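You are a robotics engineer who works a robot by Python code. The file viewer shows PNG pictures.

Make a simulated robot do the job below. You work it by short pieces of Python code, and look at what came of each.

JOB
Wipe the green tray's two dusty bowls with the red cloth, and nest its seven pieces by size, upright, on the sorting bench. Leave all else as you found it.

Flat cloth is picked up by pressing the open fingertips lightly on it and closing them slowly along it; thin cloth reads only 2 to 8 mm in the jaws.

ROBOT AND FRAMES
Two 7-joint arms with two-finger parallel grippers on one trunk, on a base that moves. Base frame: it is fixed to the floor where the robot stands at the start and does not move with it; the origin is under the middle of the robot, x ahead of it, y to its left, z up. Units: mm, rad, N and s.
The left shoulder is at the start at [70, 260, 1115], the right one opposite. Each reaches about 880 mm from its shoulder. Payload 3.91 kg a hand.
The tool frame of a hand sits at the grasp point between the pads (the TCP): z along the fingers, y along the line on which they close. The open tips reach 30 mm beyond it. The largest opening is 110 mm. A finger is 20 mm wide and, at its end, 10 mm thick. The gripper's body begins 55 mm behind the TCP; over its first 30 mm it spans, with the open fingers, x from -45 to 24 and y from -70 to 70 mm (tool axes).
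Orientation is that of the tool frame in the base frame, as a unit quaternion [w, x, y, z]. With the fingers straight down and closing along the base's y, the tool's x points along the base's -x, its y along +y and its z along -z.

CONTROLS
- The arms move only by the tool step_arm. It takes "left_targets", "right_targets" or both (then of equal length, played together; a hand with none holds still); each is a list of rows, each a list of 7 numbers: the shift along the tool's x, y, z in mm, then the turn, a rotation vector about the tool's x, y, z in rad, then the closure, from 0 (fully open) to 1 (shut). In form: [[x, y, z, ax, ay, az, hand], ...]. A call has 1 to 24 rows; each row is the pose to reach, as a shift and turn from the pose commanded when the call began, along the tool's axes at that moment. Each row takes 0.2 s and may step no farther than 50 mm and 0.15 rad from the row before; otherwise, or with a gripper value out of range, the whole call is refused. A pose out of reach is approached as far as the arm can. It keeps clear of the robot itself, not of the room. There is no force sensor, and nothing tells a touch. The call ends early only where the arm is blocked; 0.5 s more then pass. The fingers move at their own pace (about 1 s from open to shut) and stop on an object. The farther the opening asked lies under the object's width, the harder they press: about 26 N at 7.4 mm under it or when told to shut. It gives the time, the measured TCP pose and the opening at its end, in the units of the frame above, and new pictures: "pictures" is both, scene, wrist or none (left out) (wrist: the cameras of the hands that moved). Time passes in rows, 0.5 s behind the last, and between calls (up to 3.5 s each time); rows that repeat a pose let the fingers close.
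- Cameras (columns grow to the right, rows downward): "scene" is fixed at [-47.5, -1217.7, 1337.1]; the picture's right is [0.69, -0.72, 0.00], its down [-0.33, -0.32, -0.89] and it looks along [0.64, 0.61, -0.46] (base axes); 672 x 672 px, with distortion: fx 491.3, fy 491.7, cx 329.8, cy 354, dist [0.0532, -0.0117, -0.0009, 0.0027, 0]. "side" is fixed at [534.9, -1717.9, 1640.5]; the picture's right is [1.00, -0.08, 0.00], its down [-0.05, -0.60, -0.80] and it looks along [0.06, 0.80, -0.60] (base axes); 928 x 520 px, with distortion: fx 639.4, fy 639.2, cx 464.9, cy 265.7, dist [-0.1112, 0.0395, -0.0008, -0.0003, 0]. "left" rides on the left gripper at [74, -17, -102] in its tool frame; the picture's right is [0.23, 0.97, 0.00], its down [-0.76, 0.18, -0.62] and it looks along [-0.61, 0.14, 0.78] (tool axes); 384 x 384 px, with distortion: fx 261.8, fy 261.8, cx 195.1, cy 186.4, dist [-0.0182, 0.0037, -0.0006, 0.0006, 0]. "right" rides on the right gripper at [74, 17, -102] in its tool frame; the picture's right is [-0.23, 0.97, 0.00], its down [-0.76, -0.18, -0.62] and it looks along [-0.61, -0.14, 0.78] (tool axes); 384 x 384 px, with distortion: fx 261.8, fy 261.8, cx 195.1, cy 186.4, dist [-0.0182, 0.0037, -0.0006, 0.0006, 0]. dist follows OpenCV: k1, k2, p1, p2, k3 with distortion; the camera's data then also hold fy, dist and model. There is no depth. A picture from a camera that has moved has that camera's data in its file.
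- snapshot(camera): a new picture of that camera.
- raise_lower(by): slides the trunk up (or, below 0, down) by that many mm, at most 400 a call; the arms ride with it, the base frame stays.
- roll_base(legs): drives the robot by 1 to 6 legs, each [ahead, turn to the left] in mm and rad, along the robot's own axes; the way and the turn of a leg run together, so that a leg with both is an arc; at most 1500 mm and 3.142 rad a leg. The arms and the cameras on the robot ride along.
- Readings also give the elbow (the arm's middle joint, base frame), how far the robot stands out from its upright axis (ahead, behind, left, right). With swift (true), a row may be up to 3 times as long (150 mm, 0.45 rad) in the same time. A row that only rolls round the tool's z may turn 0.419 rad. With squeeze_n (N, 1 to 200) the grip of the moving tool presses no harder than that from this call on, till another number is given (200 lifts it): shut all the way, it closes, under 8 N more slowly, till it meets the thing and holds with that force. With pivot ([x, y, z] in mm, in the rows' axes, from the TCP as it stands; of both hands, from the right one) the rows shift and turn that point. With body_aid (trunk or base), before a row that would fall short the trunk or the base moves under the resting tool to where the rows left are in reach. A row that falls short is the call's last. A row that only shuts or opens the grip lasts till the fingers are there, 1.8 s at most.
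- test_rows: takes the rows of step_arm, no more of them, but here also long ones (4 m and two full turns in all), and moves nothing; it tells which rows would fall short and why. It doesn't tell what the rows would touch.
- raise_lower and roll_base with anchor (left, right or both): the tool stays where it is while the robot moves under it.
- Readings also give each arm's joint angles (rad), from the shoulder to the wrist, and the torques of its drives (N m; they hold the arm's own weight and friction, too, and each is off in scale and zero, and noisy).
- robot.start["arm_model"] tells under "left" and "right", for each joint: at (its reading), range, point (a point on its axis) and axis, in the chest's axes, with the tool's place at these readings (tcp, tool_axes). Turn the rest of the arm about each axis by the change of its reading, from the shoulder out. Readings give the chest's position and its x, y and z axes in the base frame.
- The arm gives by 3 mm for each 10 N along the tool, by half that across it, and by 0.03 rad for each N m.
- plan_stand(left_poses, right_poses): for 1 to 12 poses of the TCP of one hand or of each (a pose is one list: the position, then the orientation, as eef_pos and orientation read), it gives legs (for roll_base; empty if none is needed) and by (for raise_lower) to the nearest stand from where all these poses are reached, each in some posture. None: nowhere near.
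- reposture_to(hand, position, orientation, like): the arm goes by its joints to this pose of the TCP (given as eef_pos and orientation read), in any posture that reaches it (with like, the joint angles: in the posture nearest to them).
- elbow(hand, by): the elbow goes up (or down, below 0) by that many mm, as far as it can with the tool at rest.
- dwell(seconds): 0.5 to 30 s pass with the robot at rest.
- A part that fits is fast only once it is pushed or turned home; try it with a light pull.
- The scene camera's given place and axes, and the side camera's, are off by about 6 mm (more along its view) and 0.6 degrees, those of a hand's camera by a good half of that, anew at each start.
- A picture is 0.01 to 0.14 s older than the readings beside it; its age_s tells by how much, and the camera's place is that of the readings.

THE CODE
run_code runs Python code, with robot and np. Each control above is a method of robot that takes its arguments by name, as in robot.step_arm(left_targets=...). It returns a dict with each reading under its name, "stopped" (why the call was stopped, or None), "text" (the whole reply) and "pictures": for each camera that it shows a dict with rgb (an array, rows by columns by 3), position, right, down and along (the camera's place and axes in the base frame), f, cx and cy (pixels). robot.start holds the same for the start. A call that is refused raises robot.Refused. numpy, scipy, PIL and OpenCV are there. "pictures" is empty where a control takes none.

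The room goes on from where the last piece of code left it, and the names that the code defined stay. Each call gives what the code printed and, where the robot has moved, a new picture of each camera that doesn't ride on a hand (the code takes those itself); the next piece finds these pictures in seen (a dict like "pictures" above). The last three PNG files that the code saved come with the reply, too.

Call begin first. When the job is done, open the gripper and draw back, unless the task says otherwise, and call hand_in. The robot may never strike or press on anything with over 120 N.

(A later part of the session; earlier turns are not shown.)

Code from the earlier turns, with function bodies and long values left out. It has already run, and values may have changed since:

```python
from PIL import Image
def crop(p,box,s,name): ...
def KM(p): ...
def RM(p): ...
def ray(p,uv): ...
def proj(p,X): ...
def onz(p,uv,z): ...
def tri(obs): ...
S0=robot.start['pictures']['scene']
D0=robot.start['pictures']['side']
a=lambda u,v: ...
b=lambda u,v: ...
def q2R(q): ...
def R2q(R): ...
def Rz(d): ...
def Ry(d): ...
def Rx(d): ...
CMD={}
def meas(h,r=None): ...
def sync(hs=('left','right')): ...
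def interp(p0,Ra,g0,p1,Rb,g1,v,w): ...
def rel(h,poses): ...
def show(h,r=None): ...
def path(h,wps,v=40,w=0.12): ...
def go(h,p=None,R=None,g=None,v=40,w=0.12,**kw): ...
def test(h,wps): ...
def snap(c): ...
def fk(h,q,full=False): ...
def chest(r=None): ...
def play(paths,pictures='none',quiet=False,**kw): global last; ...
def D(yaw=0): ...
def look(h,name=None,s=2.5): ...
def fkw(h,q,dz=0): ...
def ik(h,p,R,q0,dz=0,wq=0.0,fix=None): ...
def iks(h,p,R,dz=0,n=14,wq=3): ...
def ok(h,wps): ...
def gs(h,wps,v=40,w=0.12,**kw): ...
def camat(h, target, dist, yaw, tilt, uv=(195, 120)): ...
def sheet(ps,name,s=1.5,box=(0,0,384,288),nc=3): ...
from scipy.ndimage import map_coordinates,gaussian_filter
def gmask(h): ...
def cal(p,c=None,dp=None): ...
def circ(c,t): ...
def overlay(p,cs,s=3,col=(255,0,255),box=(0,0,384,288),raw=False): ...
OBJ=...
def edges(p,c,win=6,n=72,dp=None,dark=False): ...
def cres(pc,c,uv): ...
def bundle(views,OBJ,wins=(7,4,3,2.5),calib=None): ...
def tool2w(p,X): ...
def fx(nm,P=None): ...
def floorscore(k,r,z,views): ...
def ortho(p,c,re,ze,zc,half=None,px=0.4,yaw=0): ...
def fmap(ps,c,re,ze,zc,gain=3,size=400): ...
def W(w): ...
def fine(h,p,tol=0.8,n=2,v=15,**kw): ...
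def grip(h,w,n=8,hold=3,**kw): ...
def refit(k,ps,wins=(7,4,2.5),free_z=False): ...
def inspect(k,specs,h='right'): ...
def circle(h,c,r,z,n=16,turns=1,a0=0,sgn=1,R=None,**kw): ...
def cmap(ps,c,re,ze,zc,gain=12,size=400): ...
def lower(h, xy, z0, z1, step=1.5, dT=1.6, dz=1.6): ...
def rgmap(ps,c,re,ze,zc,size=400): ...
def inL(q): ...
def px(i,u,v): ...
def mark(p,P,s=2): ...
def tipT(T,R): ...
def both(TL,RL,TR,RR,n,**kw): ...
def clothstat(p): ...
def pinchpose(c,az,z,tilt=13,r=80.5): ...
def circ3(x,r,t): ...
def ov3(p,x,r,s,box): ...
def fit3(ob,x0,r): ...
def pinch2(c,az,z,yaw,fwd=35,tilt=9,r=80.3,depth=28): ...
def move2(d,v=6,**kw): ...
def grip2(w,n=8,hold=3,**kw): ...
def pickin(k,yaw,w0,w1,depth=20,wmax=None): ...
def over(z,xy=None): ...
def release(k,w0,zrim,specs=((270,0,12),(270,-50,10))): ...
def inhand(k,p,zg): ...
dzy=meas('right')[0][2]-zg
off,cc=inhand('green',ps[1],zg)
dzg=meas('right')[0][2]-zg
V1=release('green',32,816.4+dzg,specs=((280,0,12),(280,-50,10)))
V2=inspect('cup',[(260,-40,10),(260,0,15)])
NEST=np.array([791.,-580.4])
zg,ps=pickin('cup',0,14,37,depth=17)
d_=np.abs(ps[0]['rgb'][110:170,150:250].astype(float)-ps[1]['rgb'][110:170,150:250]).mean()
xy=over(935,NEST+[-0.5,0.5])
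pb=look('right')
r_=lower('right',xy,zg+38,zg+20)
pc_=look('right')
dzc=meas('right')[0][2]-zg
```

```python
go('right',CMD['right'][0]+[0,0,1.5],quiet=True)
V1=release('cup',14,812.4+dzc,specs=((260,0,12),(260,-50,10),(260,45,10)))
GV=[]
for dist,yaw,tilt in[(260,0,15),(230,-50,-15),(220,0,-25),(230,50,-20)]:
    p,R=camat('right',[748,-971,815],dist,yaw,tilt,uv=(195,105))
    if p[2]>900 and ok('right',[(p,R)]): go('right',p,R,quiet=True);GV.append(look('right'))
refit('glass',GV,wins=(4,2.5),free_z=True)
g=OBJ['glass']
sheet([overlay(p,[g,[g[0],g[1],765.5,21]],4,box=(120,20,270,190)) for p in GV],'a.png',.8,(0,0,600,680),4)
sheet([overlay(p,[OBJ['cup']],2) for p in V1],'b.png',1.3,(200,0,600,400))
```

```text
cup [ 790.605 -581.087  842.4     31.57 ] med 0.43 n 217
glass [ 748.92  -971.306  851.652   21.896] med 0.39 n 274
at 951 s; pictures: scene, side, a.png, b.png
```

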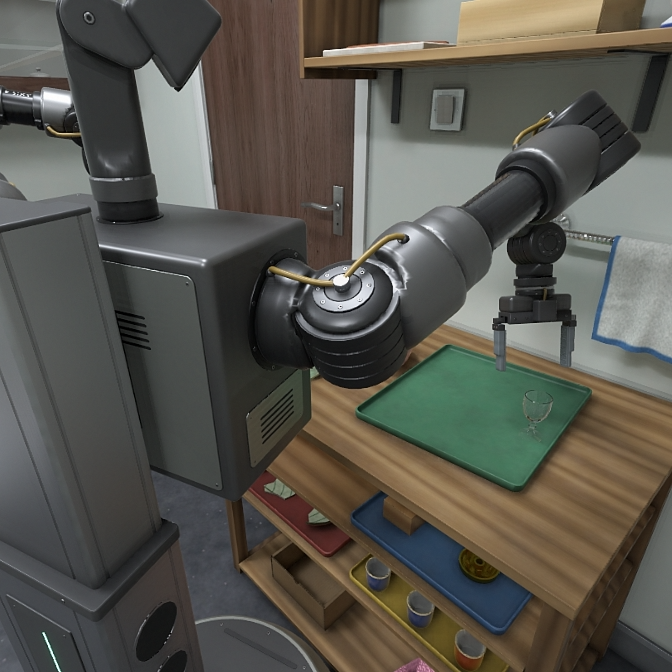

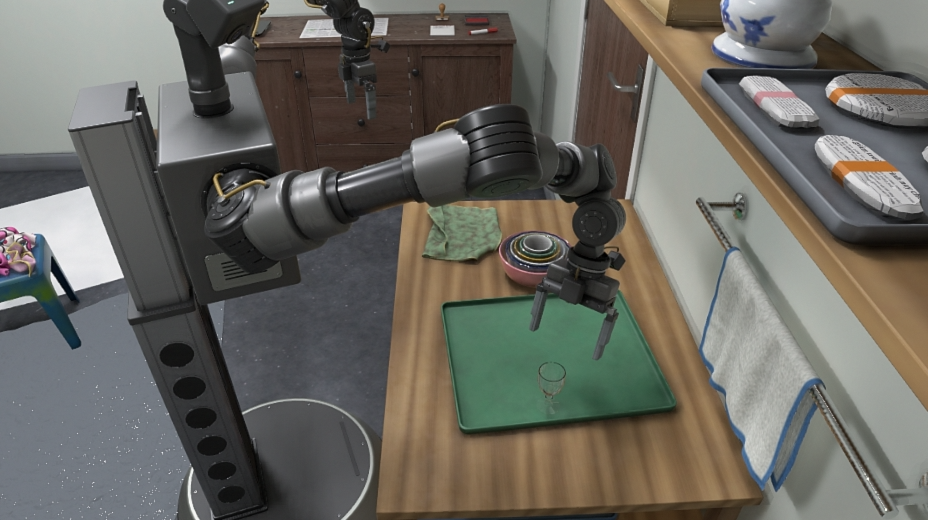

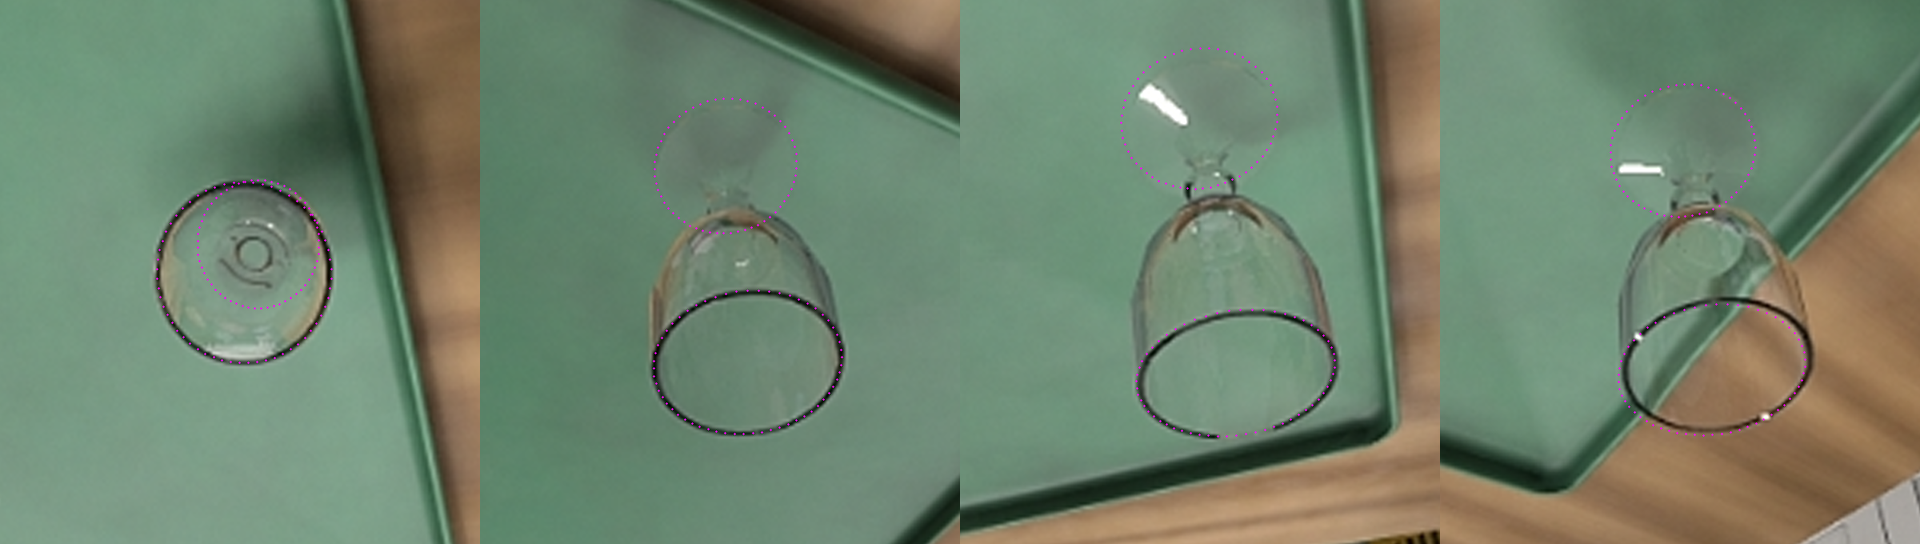

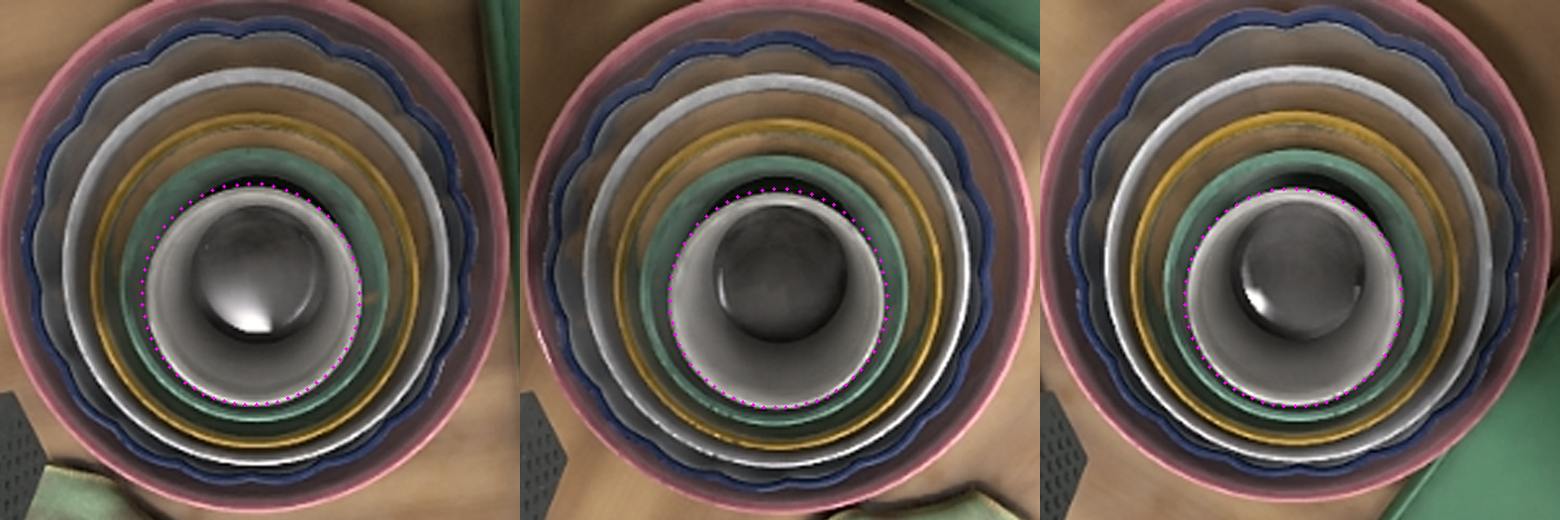

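```python
g=OBJ['glass'];gx=np.array([748.6,-971.1])
assert ok('right',[((*gx,930),D(0)),((*gx,852),None),((*gx,965),None),((*NEST,965),None),((*NEST,885),None)])
go('right',(*gx,930),D(0),W(70),v=25,quiet=True);go('right',(*gx,890),v=12)
e=meas('right')[0]-CMD['right'][0];go('right',np.array([*gx,852])-np.clip(e,-3,3)*.7,v=8)
e=meas('right')[0]-np.array([*gx,852]);print(e)
if np.abs(e[:2]).max()>1.2: go('right',CMD['right'][0]-np.r_[e[:2],0]*.7)
pa=look('right')
grip('right',54,3,1);grip('right',36,6,4,squeeze_n=10);zg=meas('right')[0][2];pb=look('right')
go('right',CMD['right'][0]+[0,0,12],v=4);last=robot.dwell(seconds=1);pc_=look('right');print(last['right_gripper_width'])
sheet([overlay(pa,[g,[g[0],g[1],765.5,21]],1),pb,pc_],'a.png',2.4,(70,30,330,270))
```

```text
right t 954.5 pos [ 747.5 -972.7  888.3] err [-1.1 -1.6 -1.7] rerr [ 0.004 -0.    -0.006] w 69.9 stop None
right t 956.0 pos [ 749.8 -971.3  852.8] err [ 0.43 -1.32 -0.39] rerr [ 0.004 -0.    -0.006] w 69.9 stop None
[ 1.2 -0.2  0.8]
right t 957.8 pos [ 749.5 -972.   852.7] err [ 0.13 -2.02 -0.49] rerr [ 0.004 -0.    -0.006] w 53.9 stop None
right t 960.2 pos [ 749.8 -971.9  853.2] err [ 0.43 -1.92  0.01] rerr [ 0.004 -0.    -0.006] w 45.6 stop None
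right t 961.2 pos [ 749.6 -970.9  862.7] err [ 0.23 -0.92 -2.49] rerr [ 0.002 -0.    -0.006] w 45.6 stop None
45.6
at 962 s; pictures: scene, side, a.png
```

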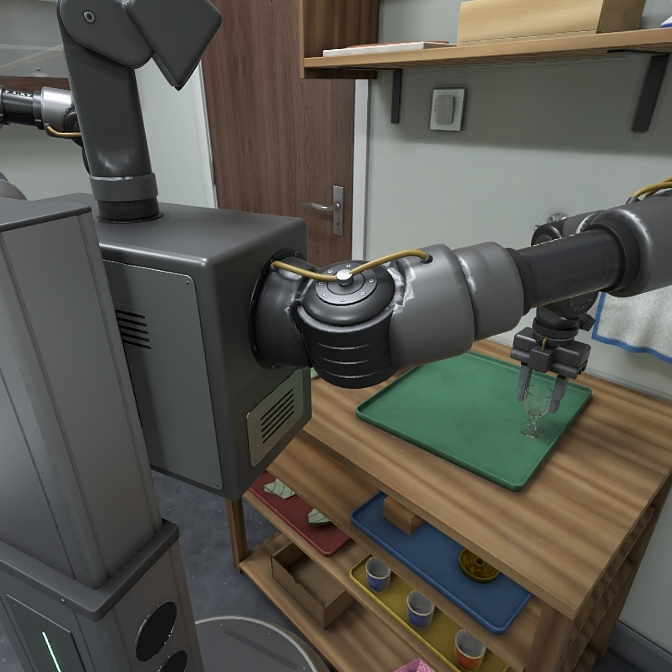

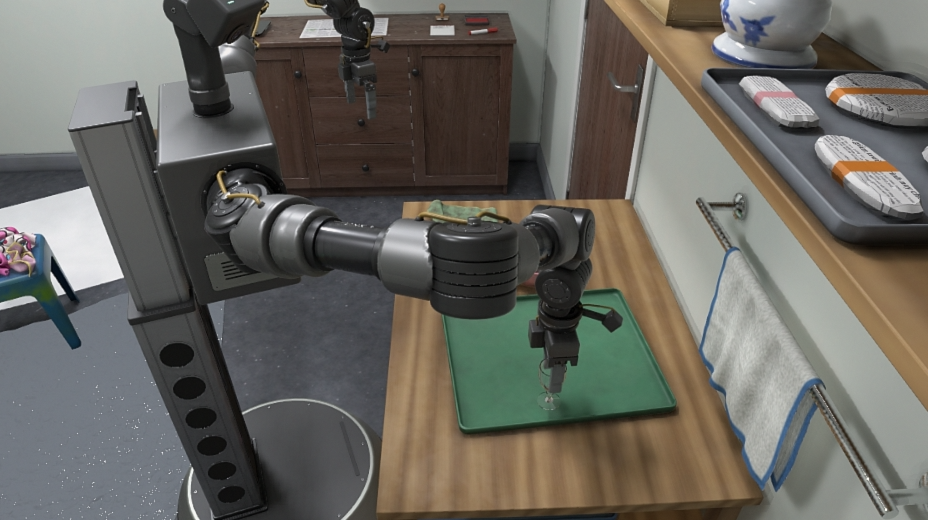

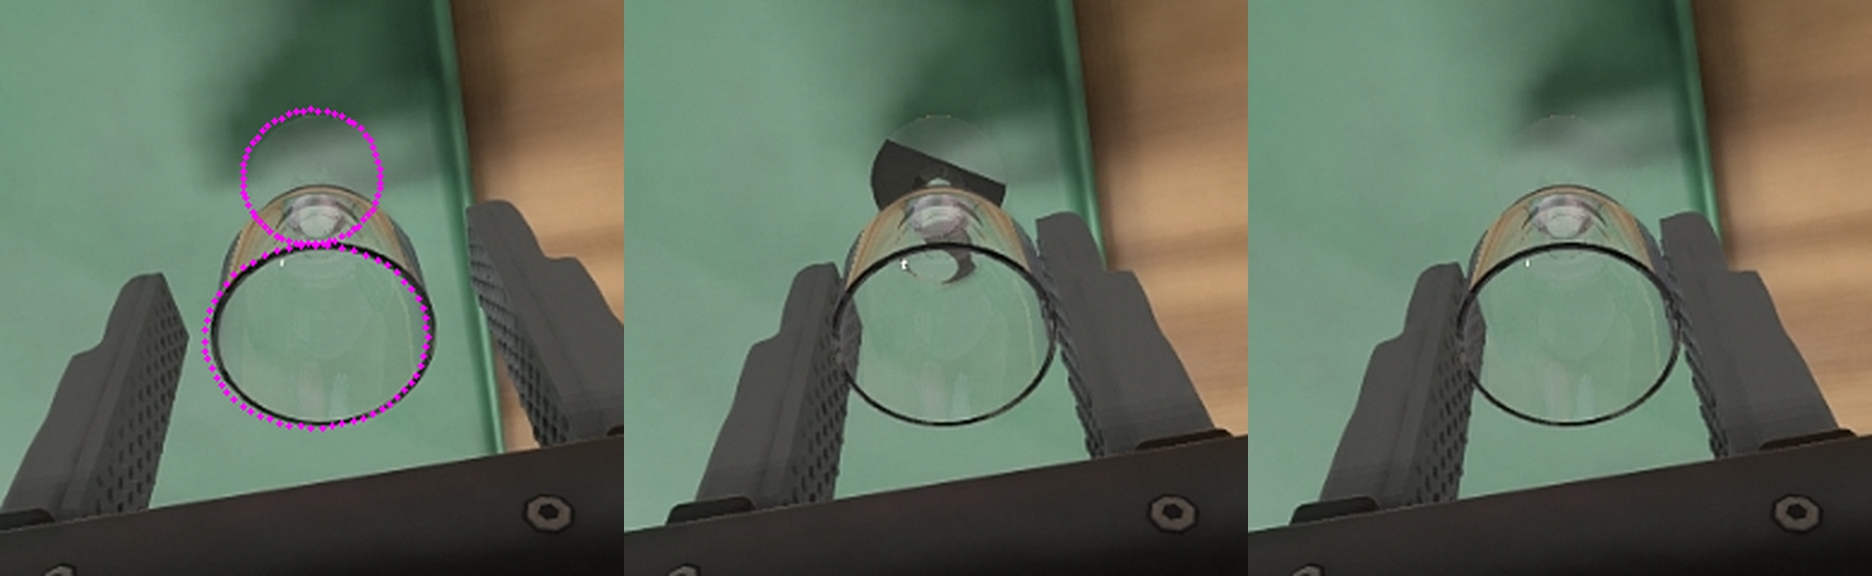

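```python
NEST=np.array([790.6,-581.0])
xy=over(965,NEST)
go('right',(*xy,940),v=6);pa=look('right');p,R=meas('right')
foot=[p[0],p[1],p[2]-(zg-765.5),21]
Image.fromarray(overlay(pa,[foot,OBJ['cup']],5,box=(100,20,300,240))).save('a.png')
crop(snap('side'),(480,180,600,300),6,'b.png');print(last['right_gripper_width'])
```

```text
right t 970.9 pos [ 791.7 -582.2  964.4] err [ 1.1 -1.2 -0.6] rerr [ 0.002 -0.002 -0.004] w 45.6 stop None
right t 972.3 pos [ 790.2 -580.6  940.5] err [ 0.37 -0.44  0.5 ] rerr [ 0.004 -0.    -0.004] w 45.6 stop None
45.6
at 972 s; pictures: scene, side, a.png, b.png
```

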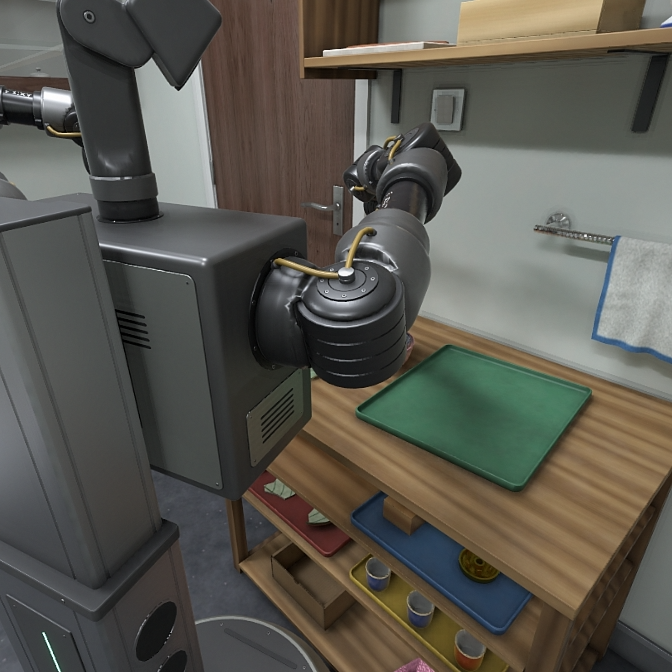

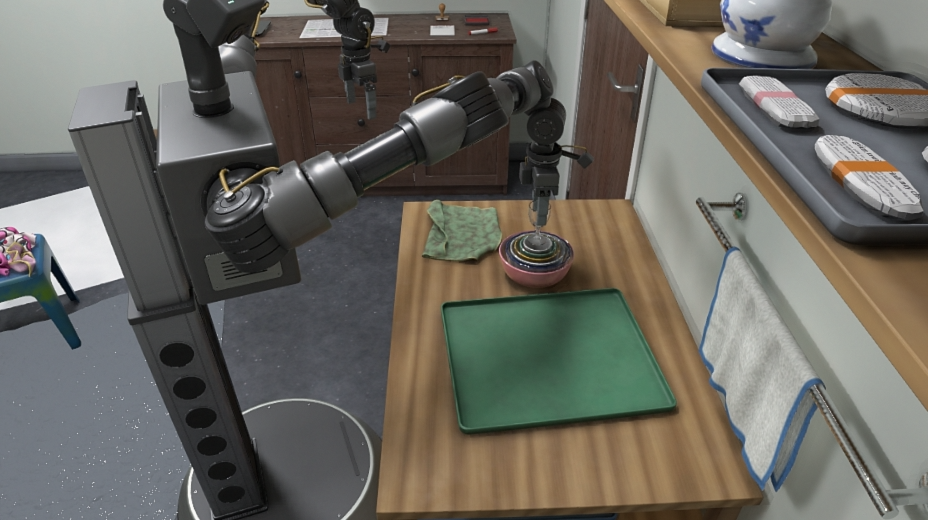

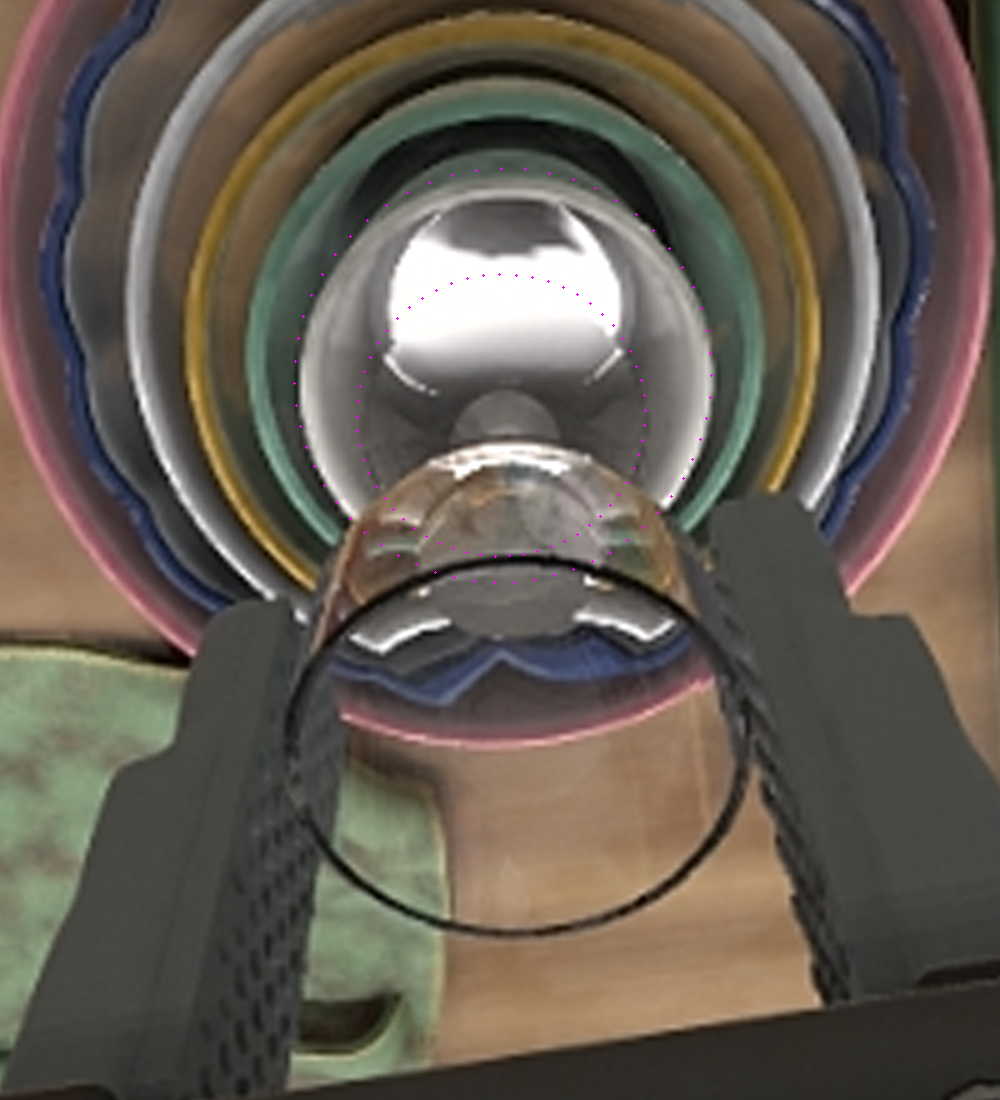

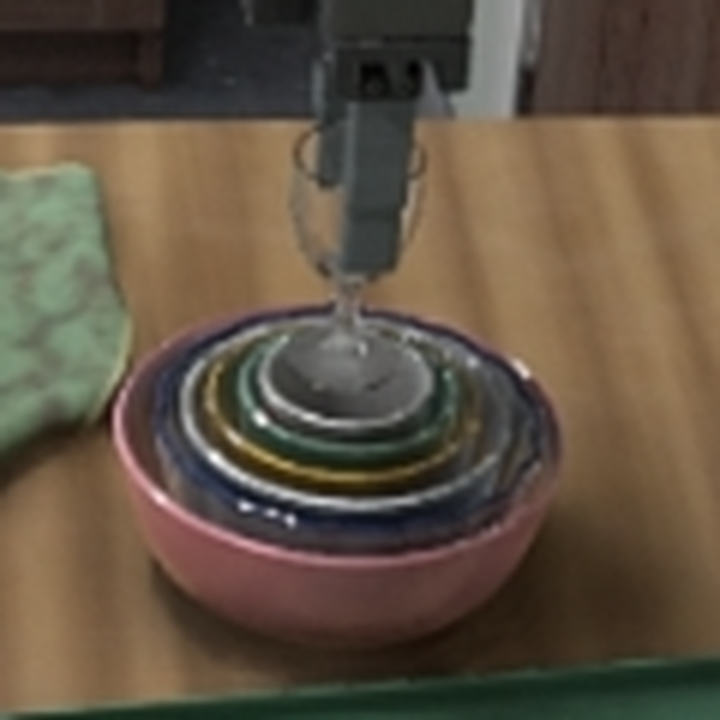

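```python
xy=xy+[-0.5,0]
go('right',(*xy,915),v=5);print(last['right_joint torques'])
r_=lower('right',xy,897,883,step=1.0,dT=1.3,dz=1.2);print(r_,meas('right')[0][2]-zg)
pb=look('right');sheet([pa,pb],'a.png',3.5,(100,20,300,240))
```

```text
right t 973.9 pos [ 788.  -581.1  914.9] err [-1.33 -0.94 -0.1 ] rerr [ 0.004 -0.002 -0.004] w 45.6 stop None
[28.22, 1.17, 4.52, -3.17, -0.04, -0.36, 0.15]
  z 896.0 [ 790.6 -581.8  895.8] lag 0.6 dT -1.0 45.6
  z 895.0 [ 790.5 -581.5  893.7] lag -0.5 dT -0.6 45.6
  z 894.0 [ 790.6 -581.3  893.6] lag 0.4 dT -1.1 45.6
  z 893.0 [ 789.  -581.3  892.3] lag 0.1 dT -0.8 45.6
  z 892.0 [ 789.1 -581.   892.1] lag 0.9 dT -1.0 45.6
  z 891.0 [ 788.8 -581.6  888.8] lag -1.4 dT 0.0 45.6
  z 890.0 [ 788.5 -581.7  889. ] lag -0.2 dT 0.0 45.6
  z 889.0 [ 790.  -581.6  888.6] lag 0.4 dT -0.4 45.6
  z 888.0 [ 788.6 -582.2  888.3] lag 1.1 dT -2.6 45.6
True 35.09999999999991
at 979 s; pictures: scene, side, a.png
```

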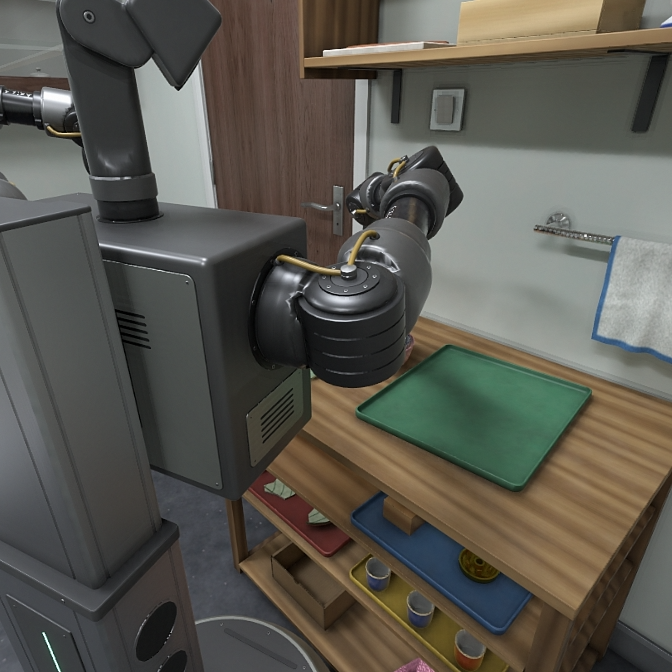

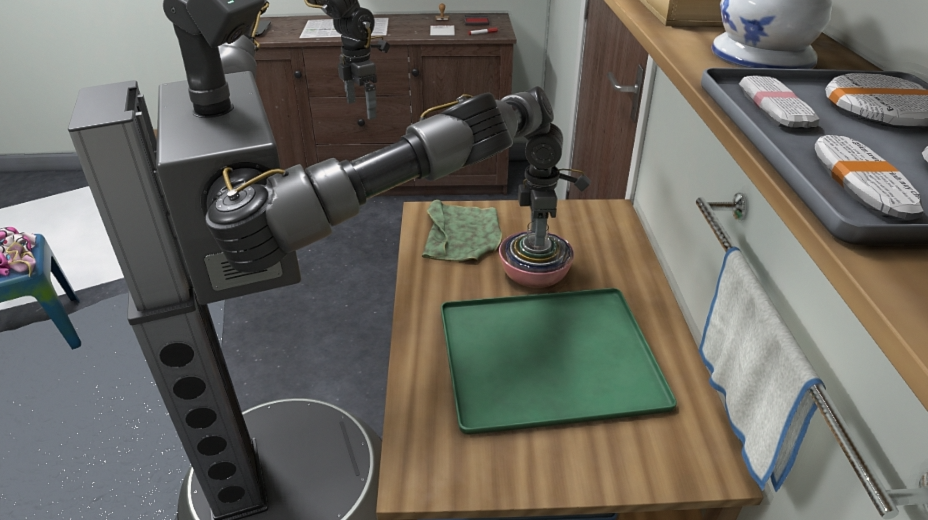

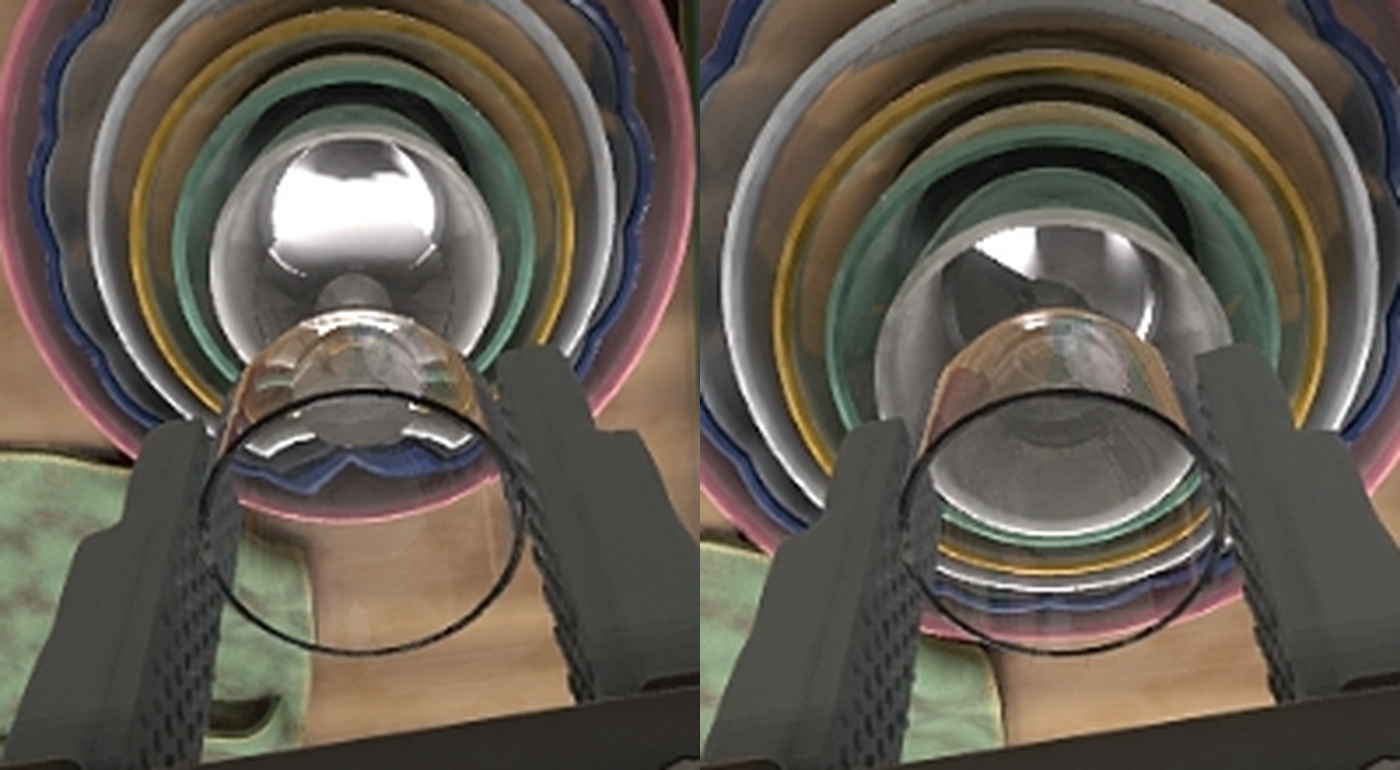

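```python
grip('right',52,6,2);grip('right',80,3,1,quiet=True);pa=look('right')
go('right',CMD['right'][0]+[0,0,50],v=8,quiet=True);go('right',CMD['right'][0]+[0,0,50],g=0,v=20)
FV=[]
for dist,yaw,tilt in[(290,0,15),(290,-60,5),(290,50,5),(300,-90,-30)]:
    p,R=camat('right',[*NEST,840],dist,yaw,tilt,uv=(195,115))
    if p[2]>960 and ok('right',[(p,R)]): go('right',p,R,v=25,quiet=True);last=robot.dwell(seconds=.5);FV.append(look('right'))
OBJ['glass']=np.array([*NEST,886.7,21.9])
for k in['pink','white','blue','yellow','green','cup','glass']: refit(k,FV,wins=(4,2.5) if k=='glass' else (2.5,2),free_z=True)
sheet(FV,'a.png',3,(80,0,310,230),2)
```

```text
right t 981.0 pos [ 790.1 -582.2  887. ] err [ 0.77 -2.04 -1.  ] rerr [ 0.002 -0.002 -0.004] w 51.9 stop None
right t 985.7 pos [ 788.5 -581.7  988.3] err [-0.83 -1.54  0.3 ] rerr [ 0.002 -0.002 -0.004] w 110.1 stop None
pink [ 790.082 -578.129  819.427   82.3  ] med 0.45 n 260
white [ 791.338 -578.018  826.732   68.8  ] med 0.82 n 275
blue [ 791.388 -580.39   830.874   59.546] med 0.42 n 285
yellow [ 790.585 -580.419  836.448   49.64 ] med 0.47 n 285
green [ 791.733 -581.225  841.279   39.564] med 0.5 n 266
cup [ 789.443 -580.986  843.827   31.57 ] med 0.74 n 256
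glass [ 788.095 -581.071  887.411   21.9  ] med 0.34 n 245
at 999 s; pictures: scene, side, a.png
```

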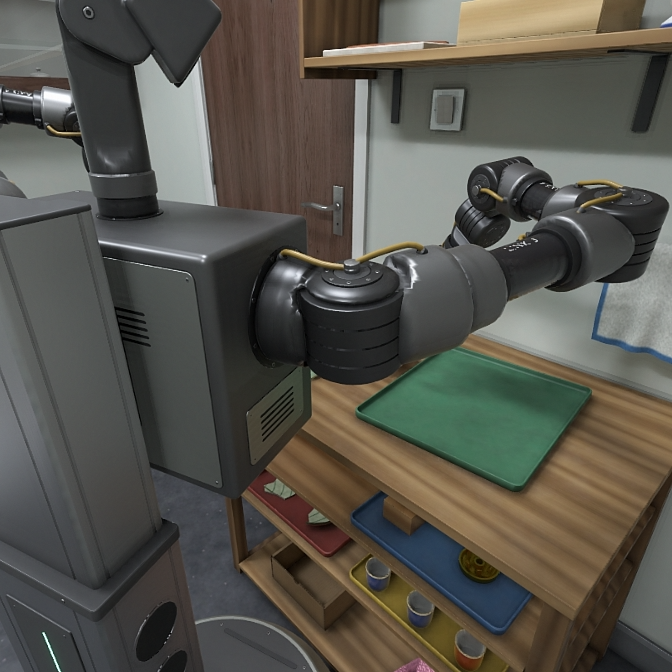

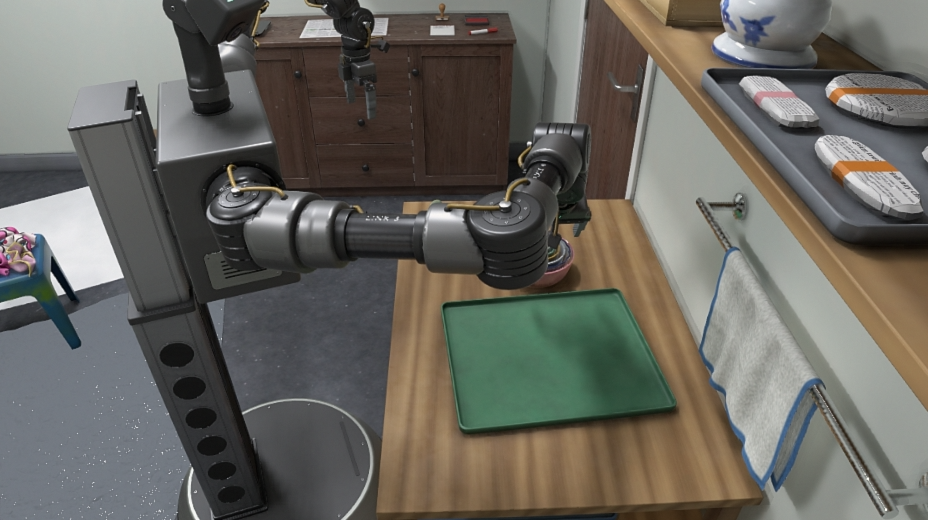

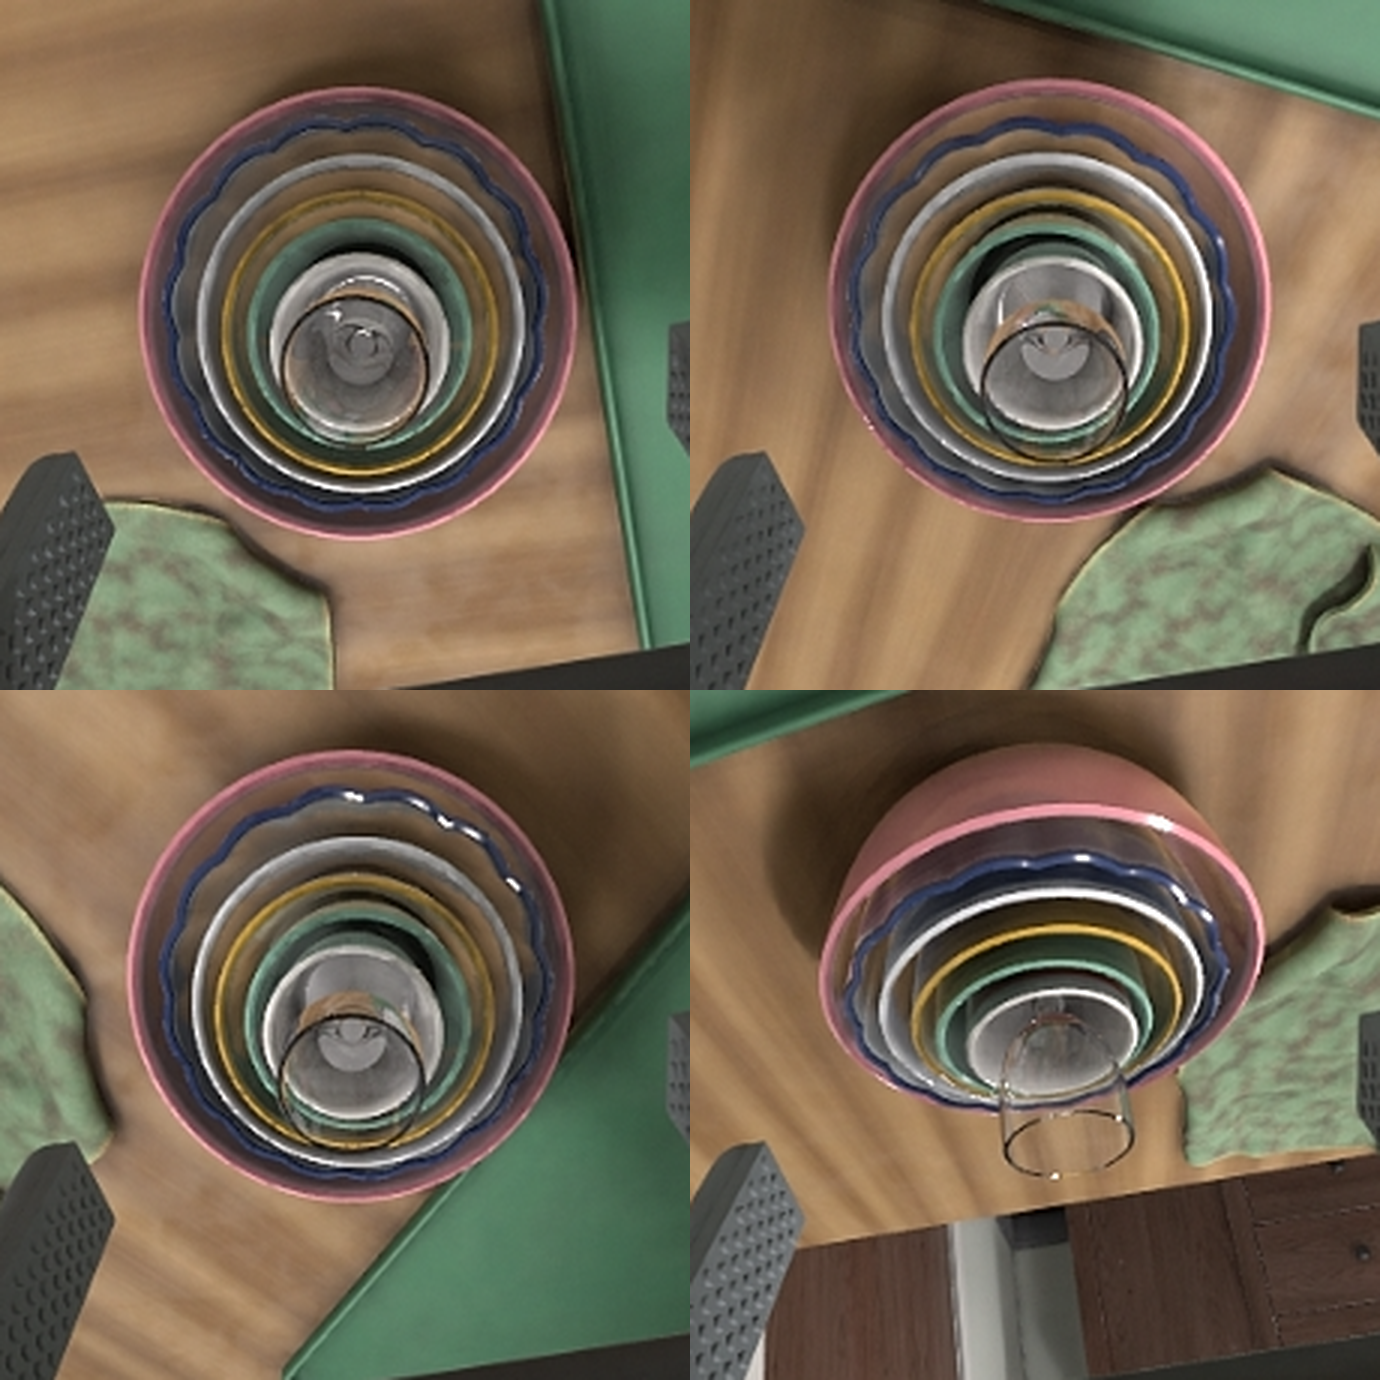

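```python
gs('right',[((720,-760,1030),D(-50)),((590,-850,1040),D(0))],v=30)
last=robot.roll_base(legs=[[-60,0]]);sync();print(last['stopped'],last['robot x, y, heading'])
last=robot.dwell(seconds=3);print(last['left_gripper_width'],last['right_gripper_width'],last['left_eef_pos'],last['right_eef_pos'])
sd=snap('side');sc=snap('scene')
df=lambda A,B:np.clip(np.abs(gaussian_filter(A['rgb'].astype(float)-B['rgb'],(1,1,0))).max(2)*4,0,255).astype(np.uint8)
out=Image.new('L',(928+672,672));out.paste(Image.fromarray(df(sd,D0)),(0,0));out.paste(Image.fromarray(df(sc,S0)),(928,0));out.save('a.png')
crop(sd,(400,185,700,445),4,'b.png')
```

```text
right t 1002.9 pos [ 589.2 -851.4 1040.6] err [-0.8 -1.4  0.6] rerr [-0.002 -0.004  0.002] w 110.1 stop None
None [93.5, -709.3, 0.294]
110.2 110.1 [345.6, -209.1, 1031.0] [532.0, -868.0, 1040.1]
at 1007 s; pictures: scene, side, a.png, b.png
```

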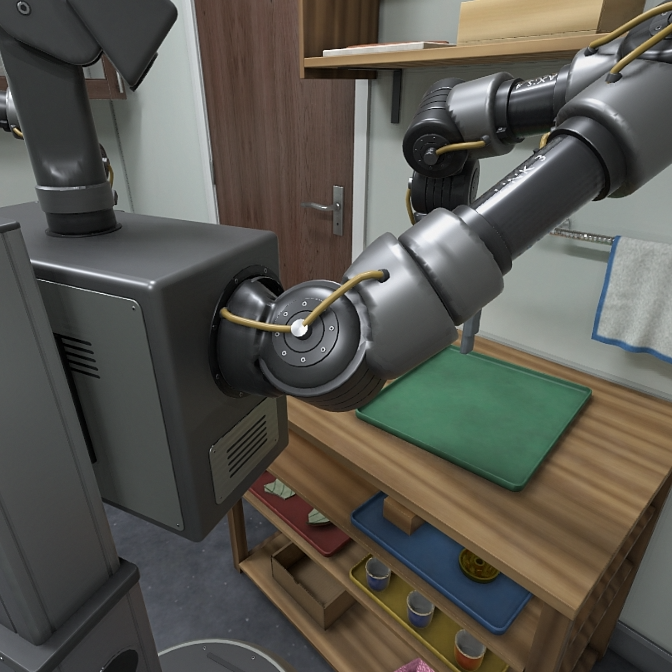

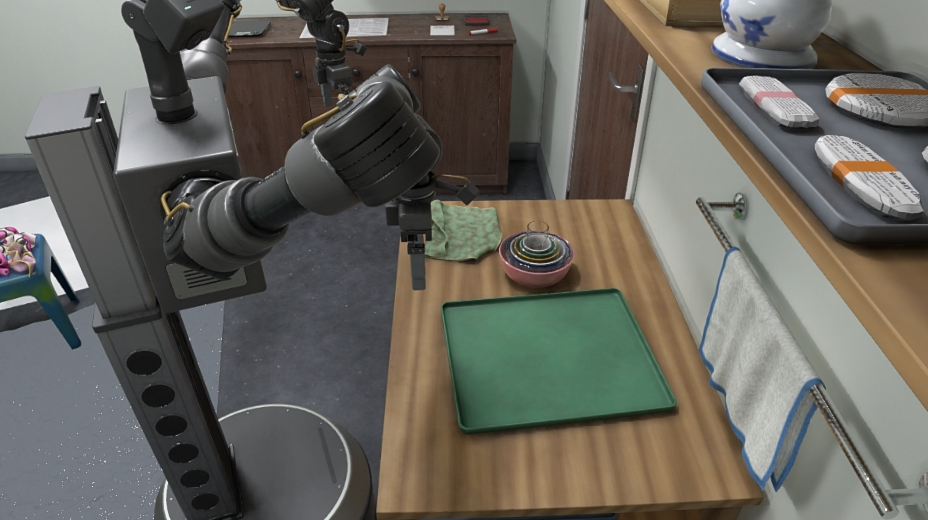

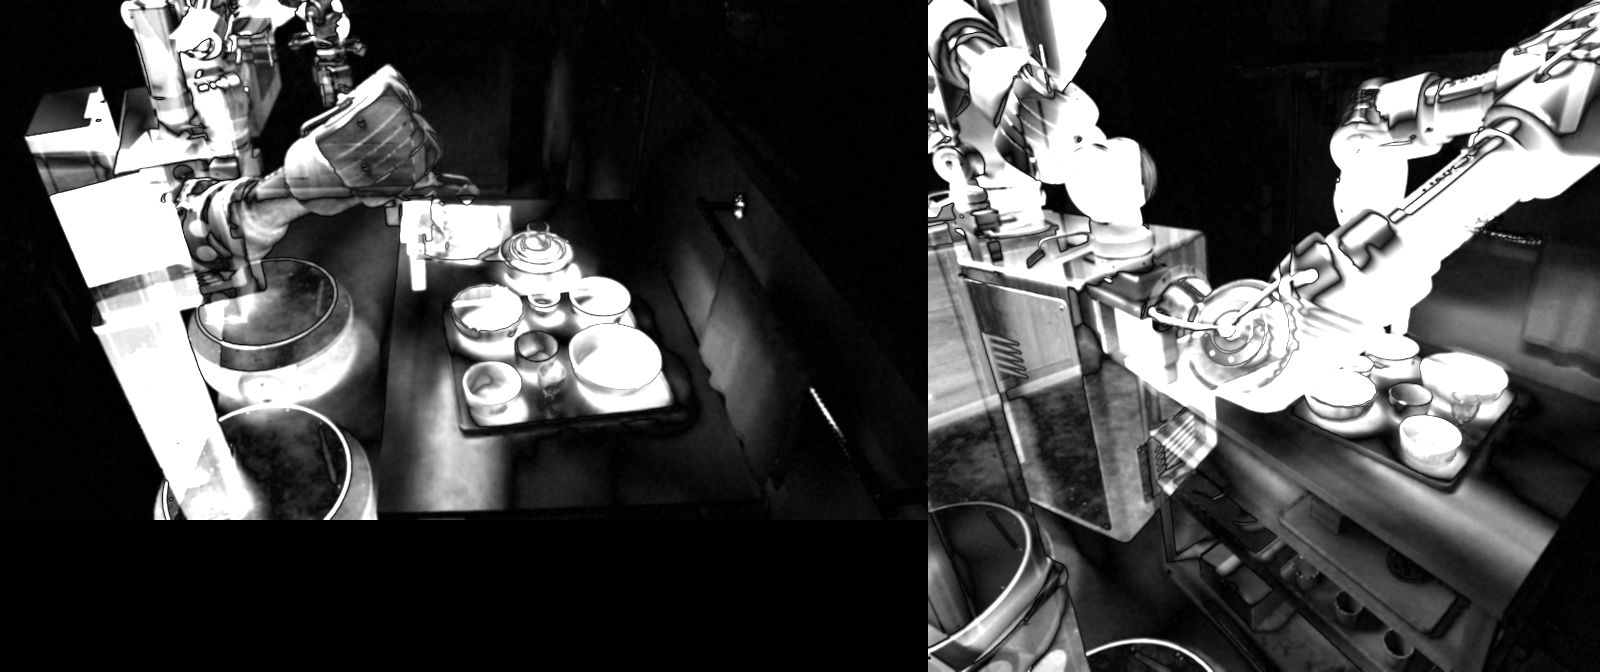

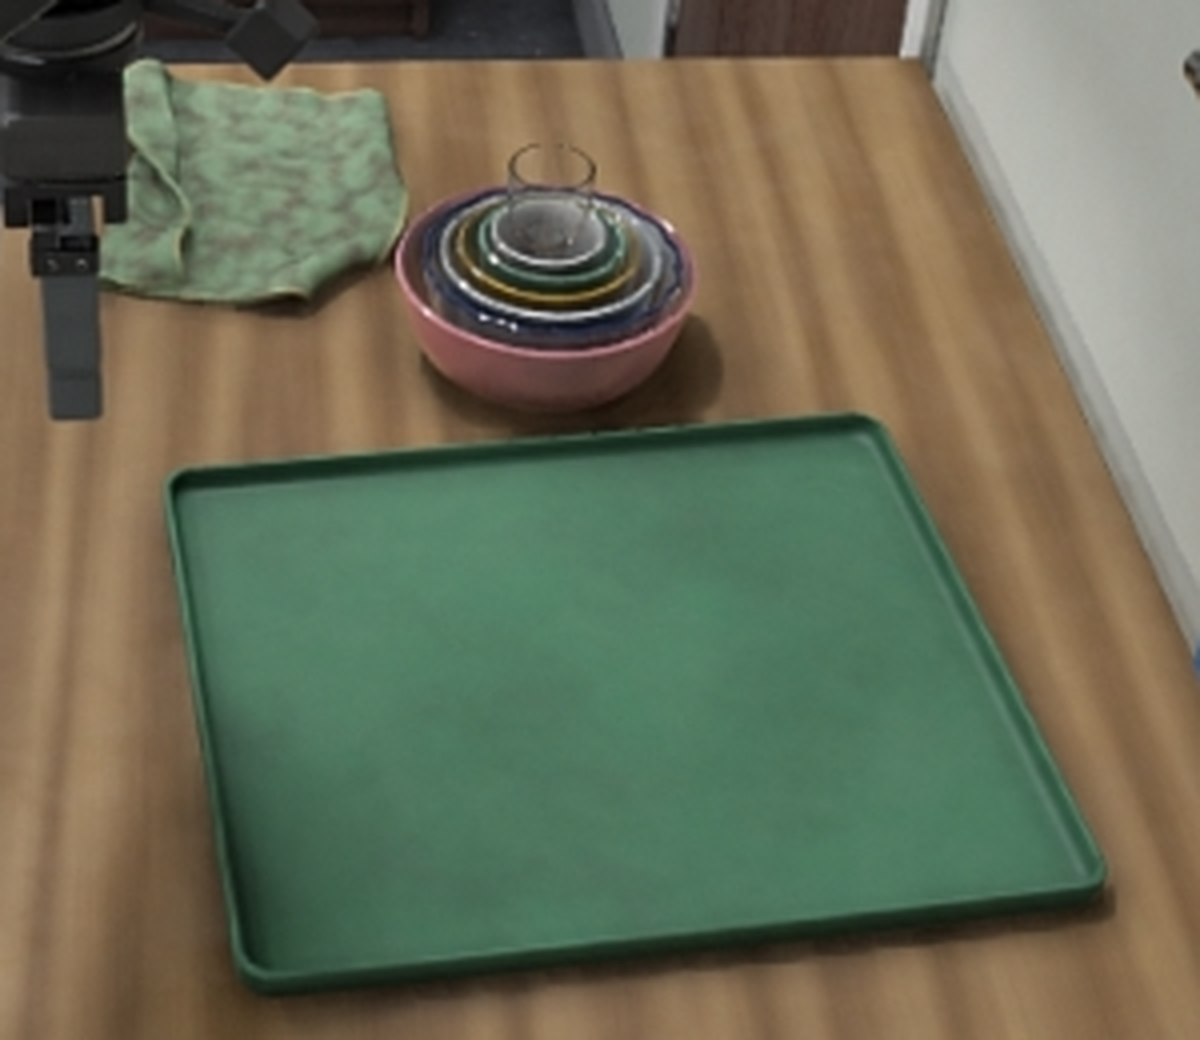

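Request:
hand_in()

```text
Handed in.
```

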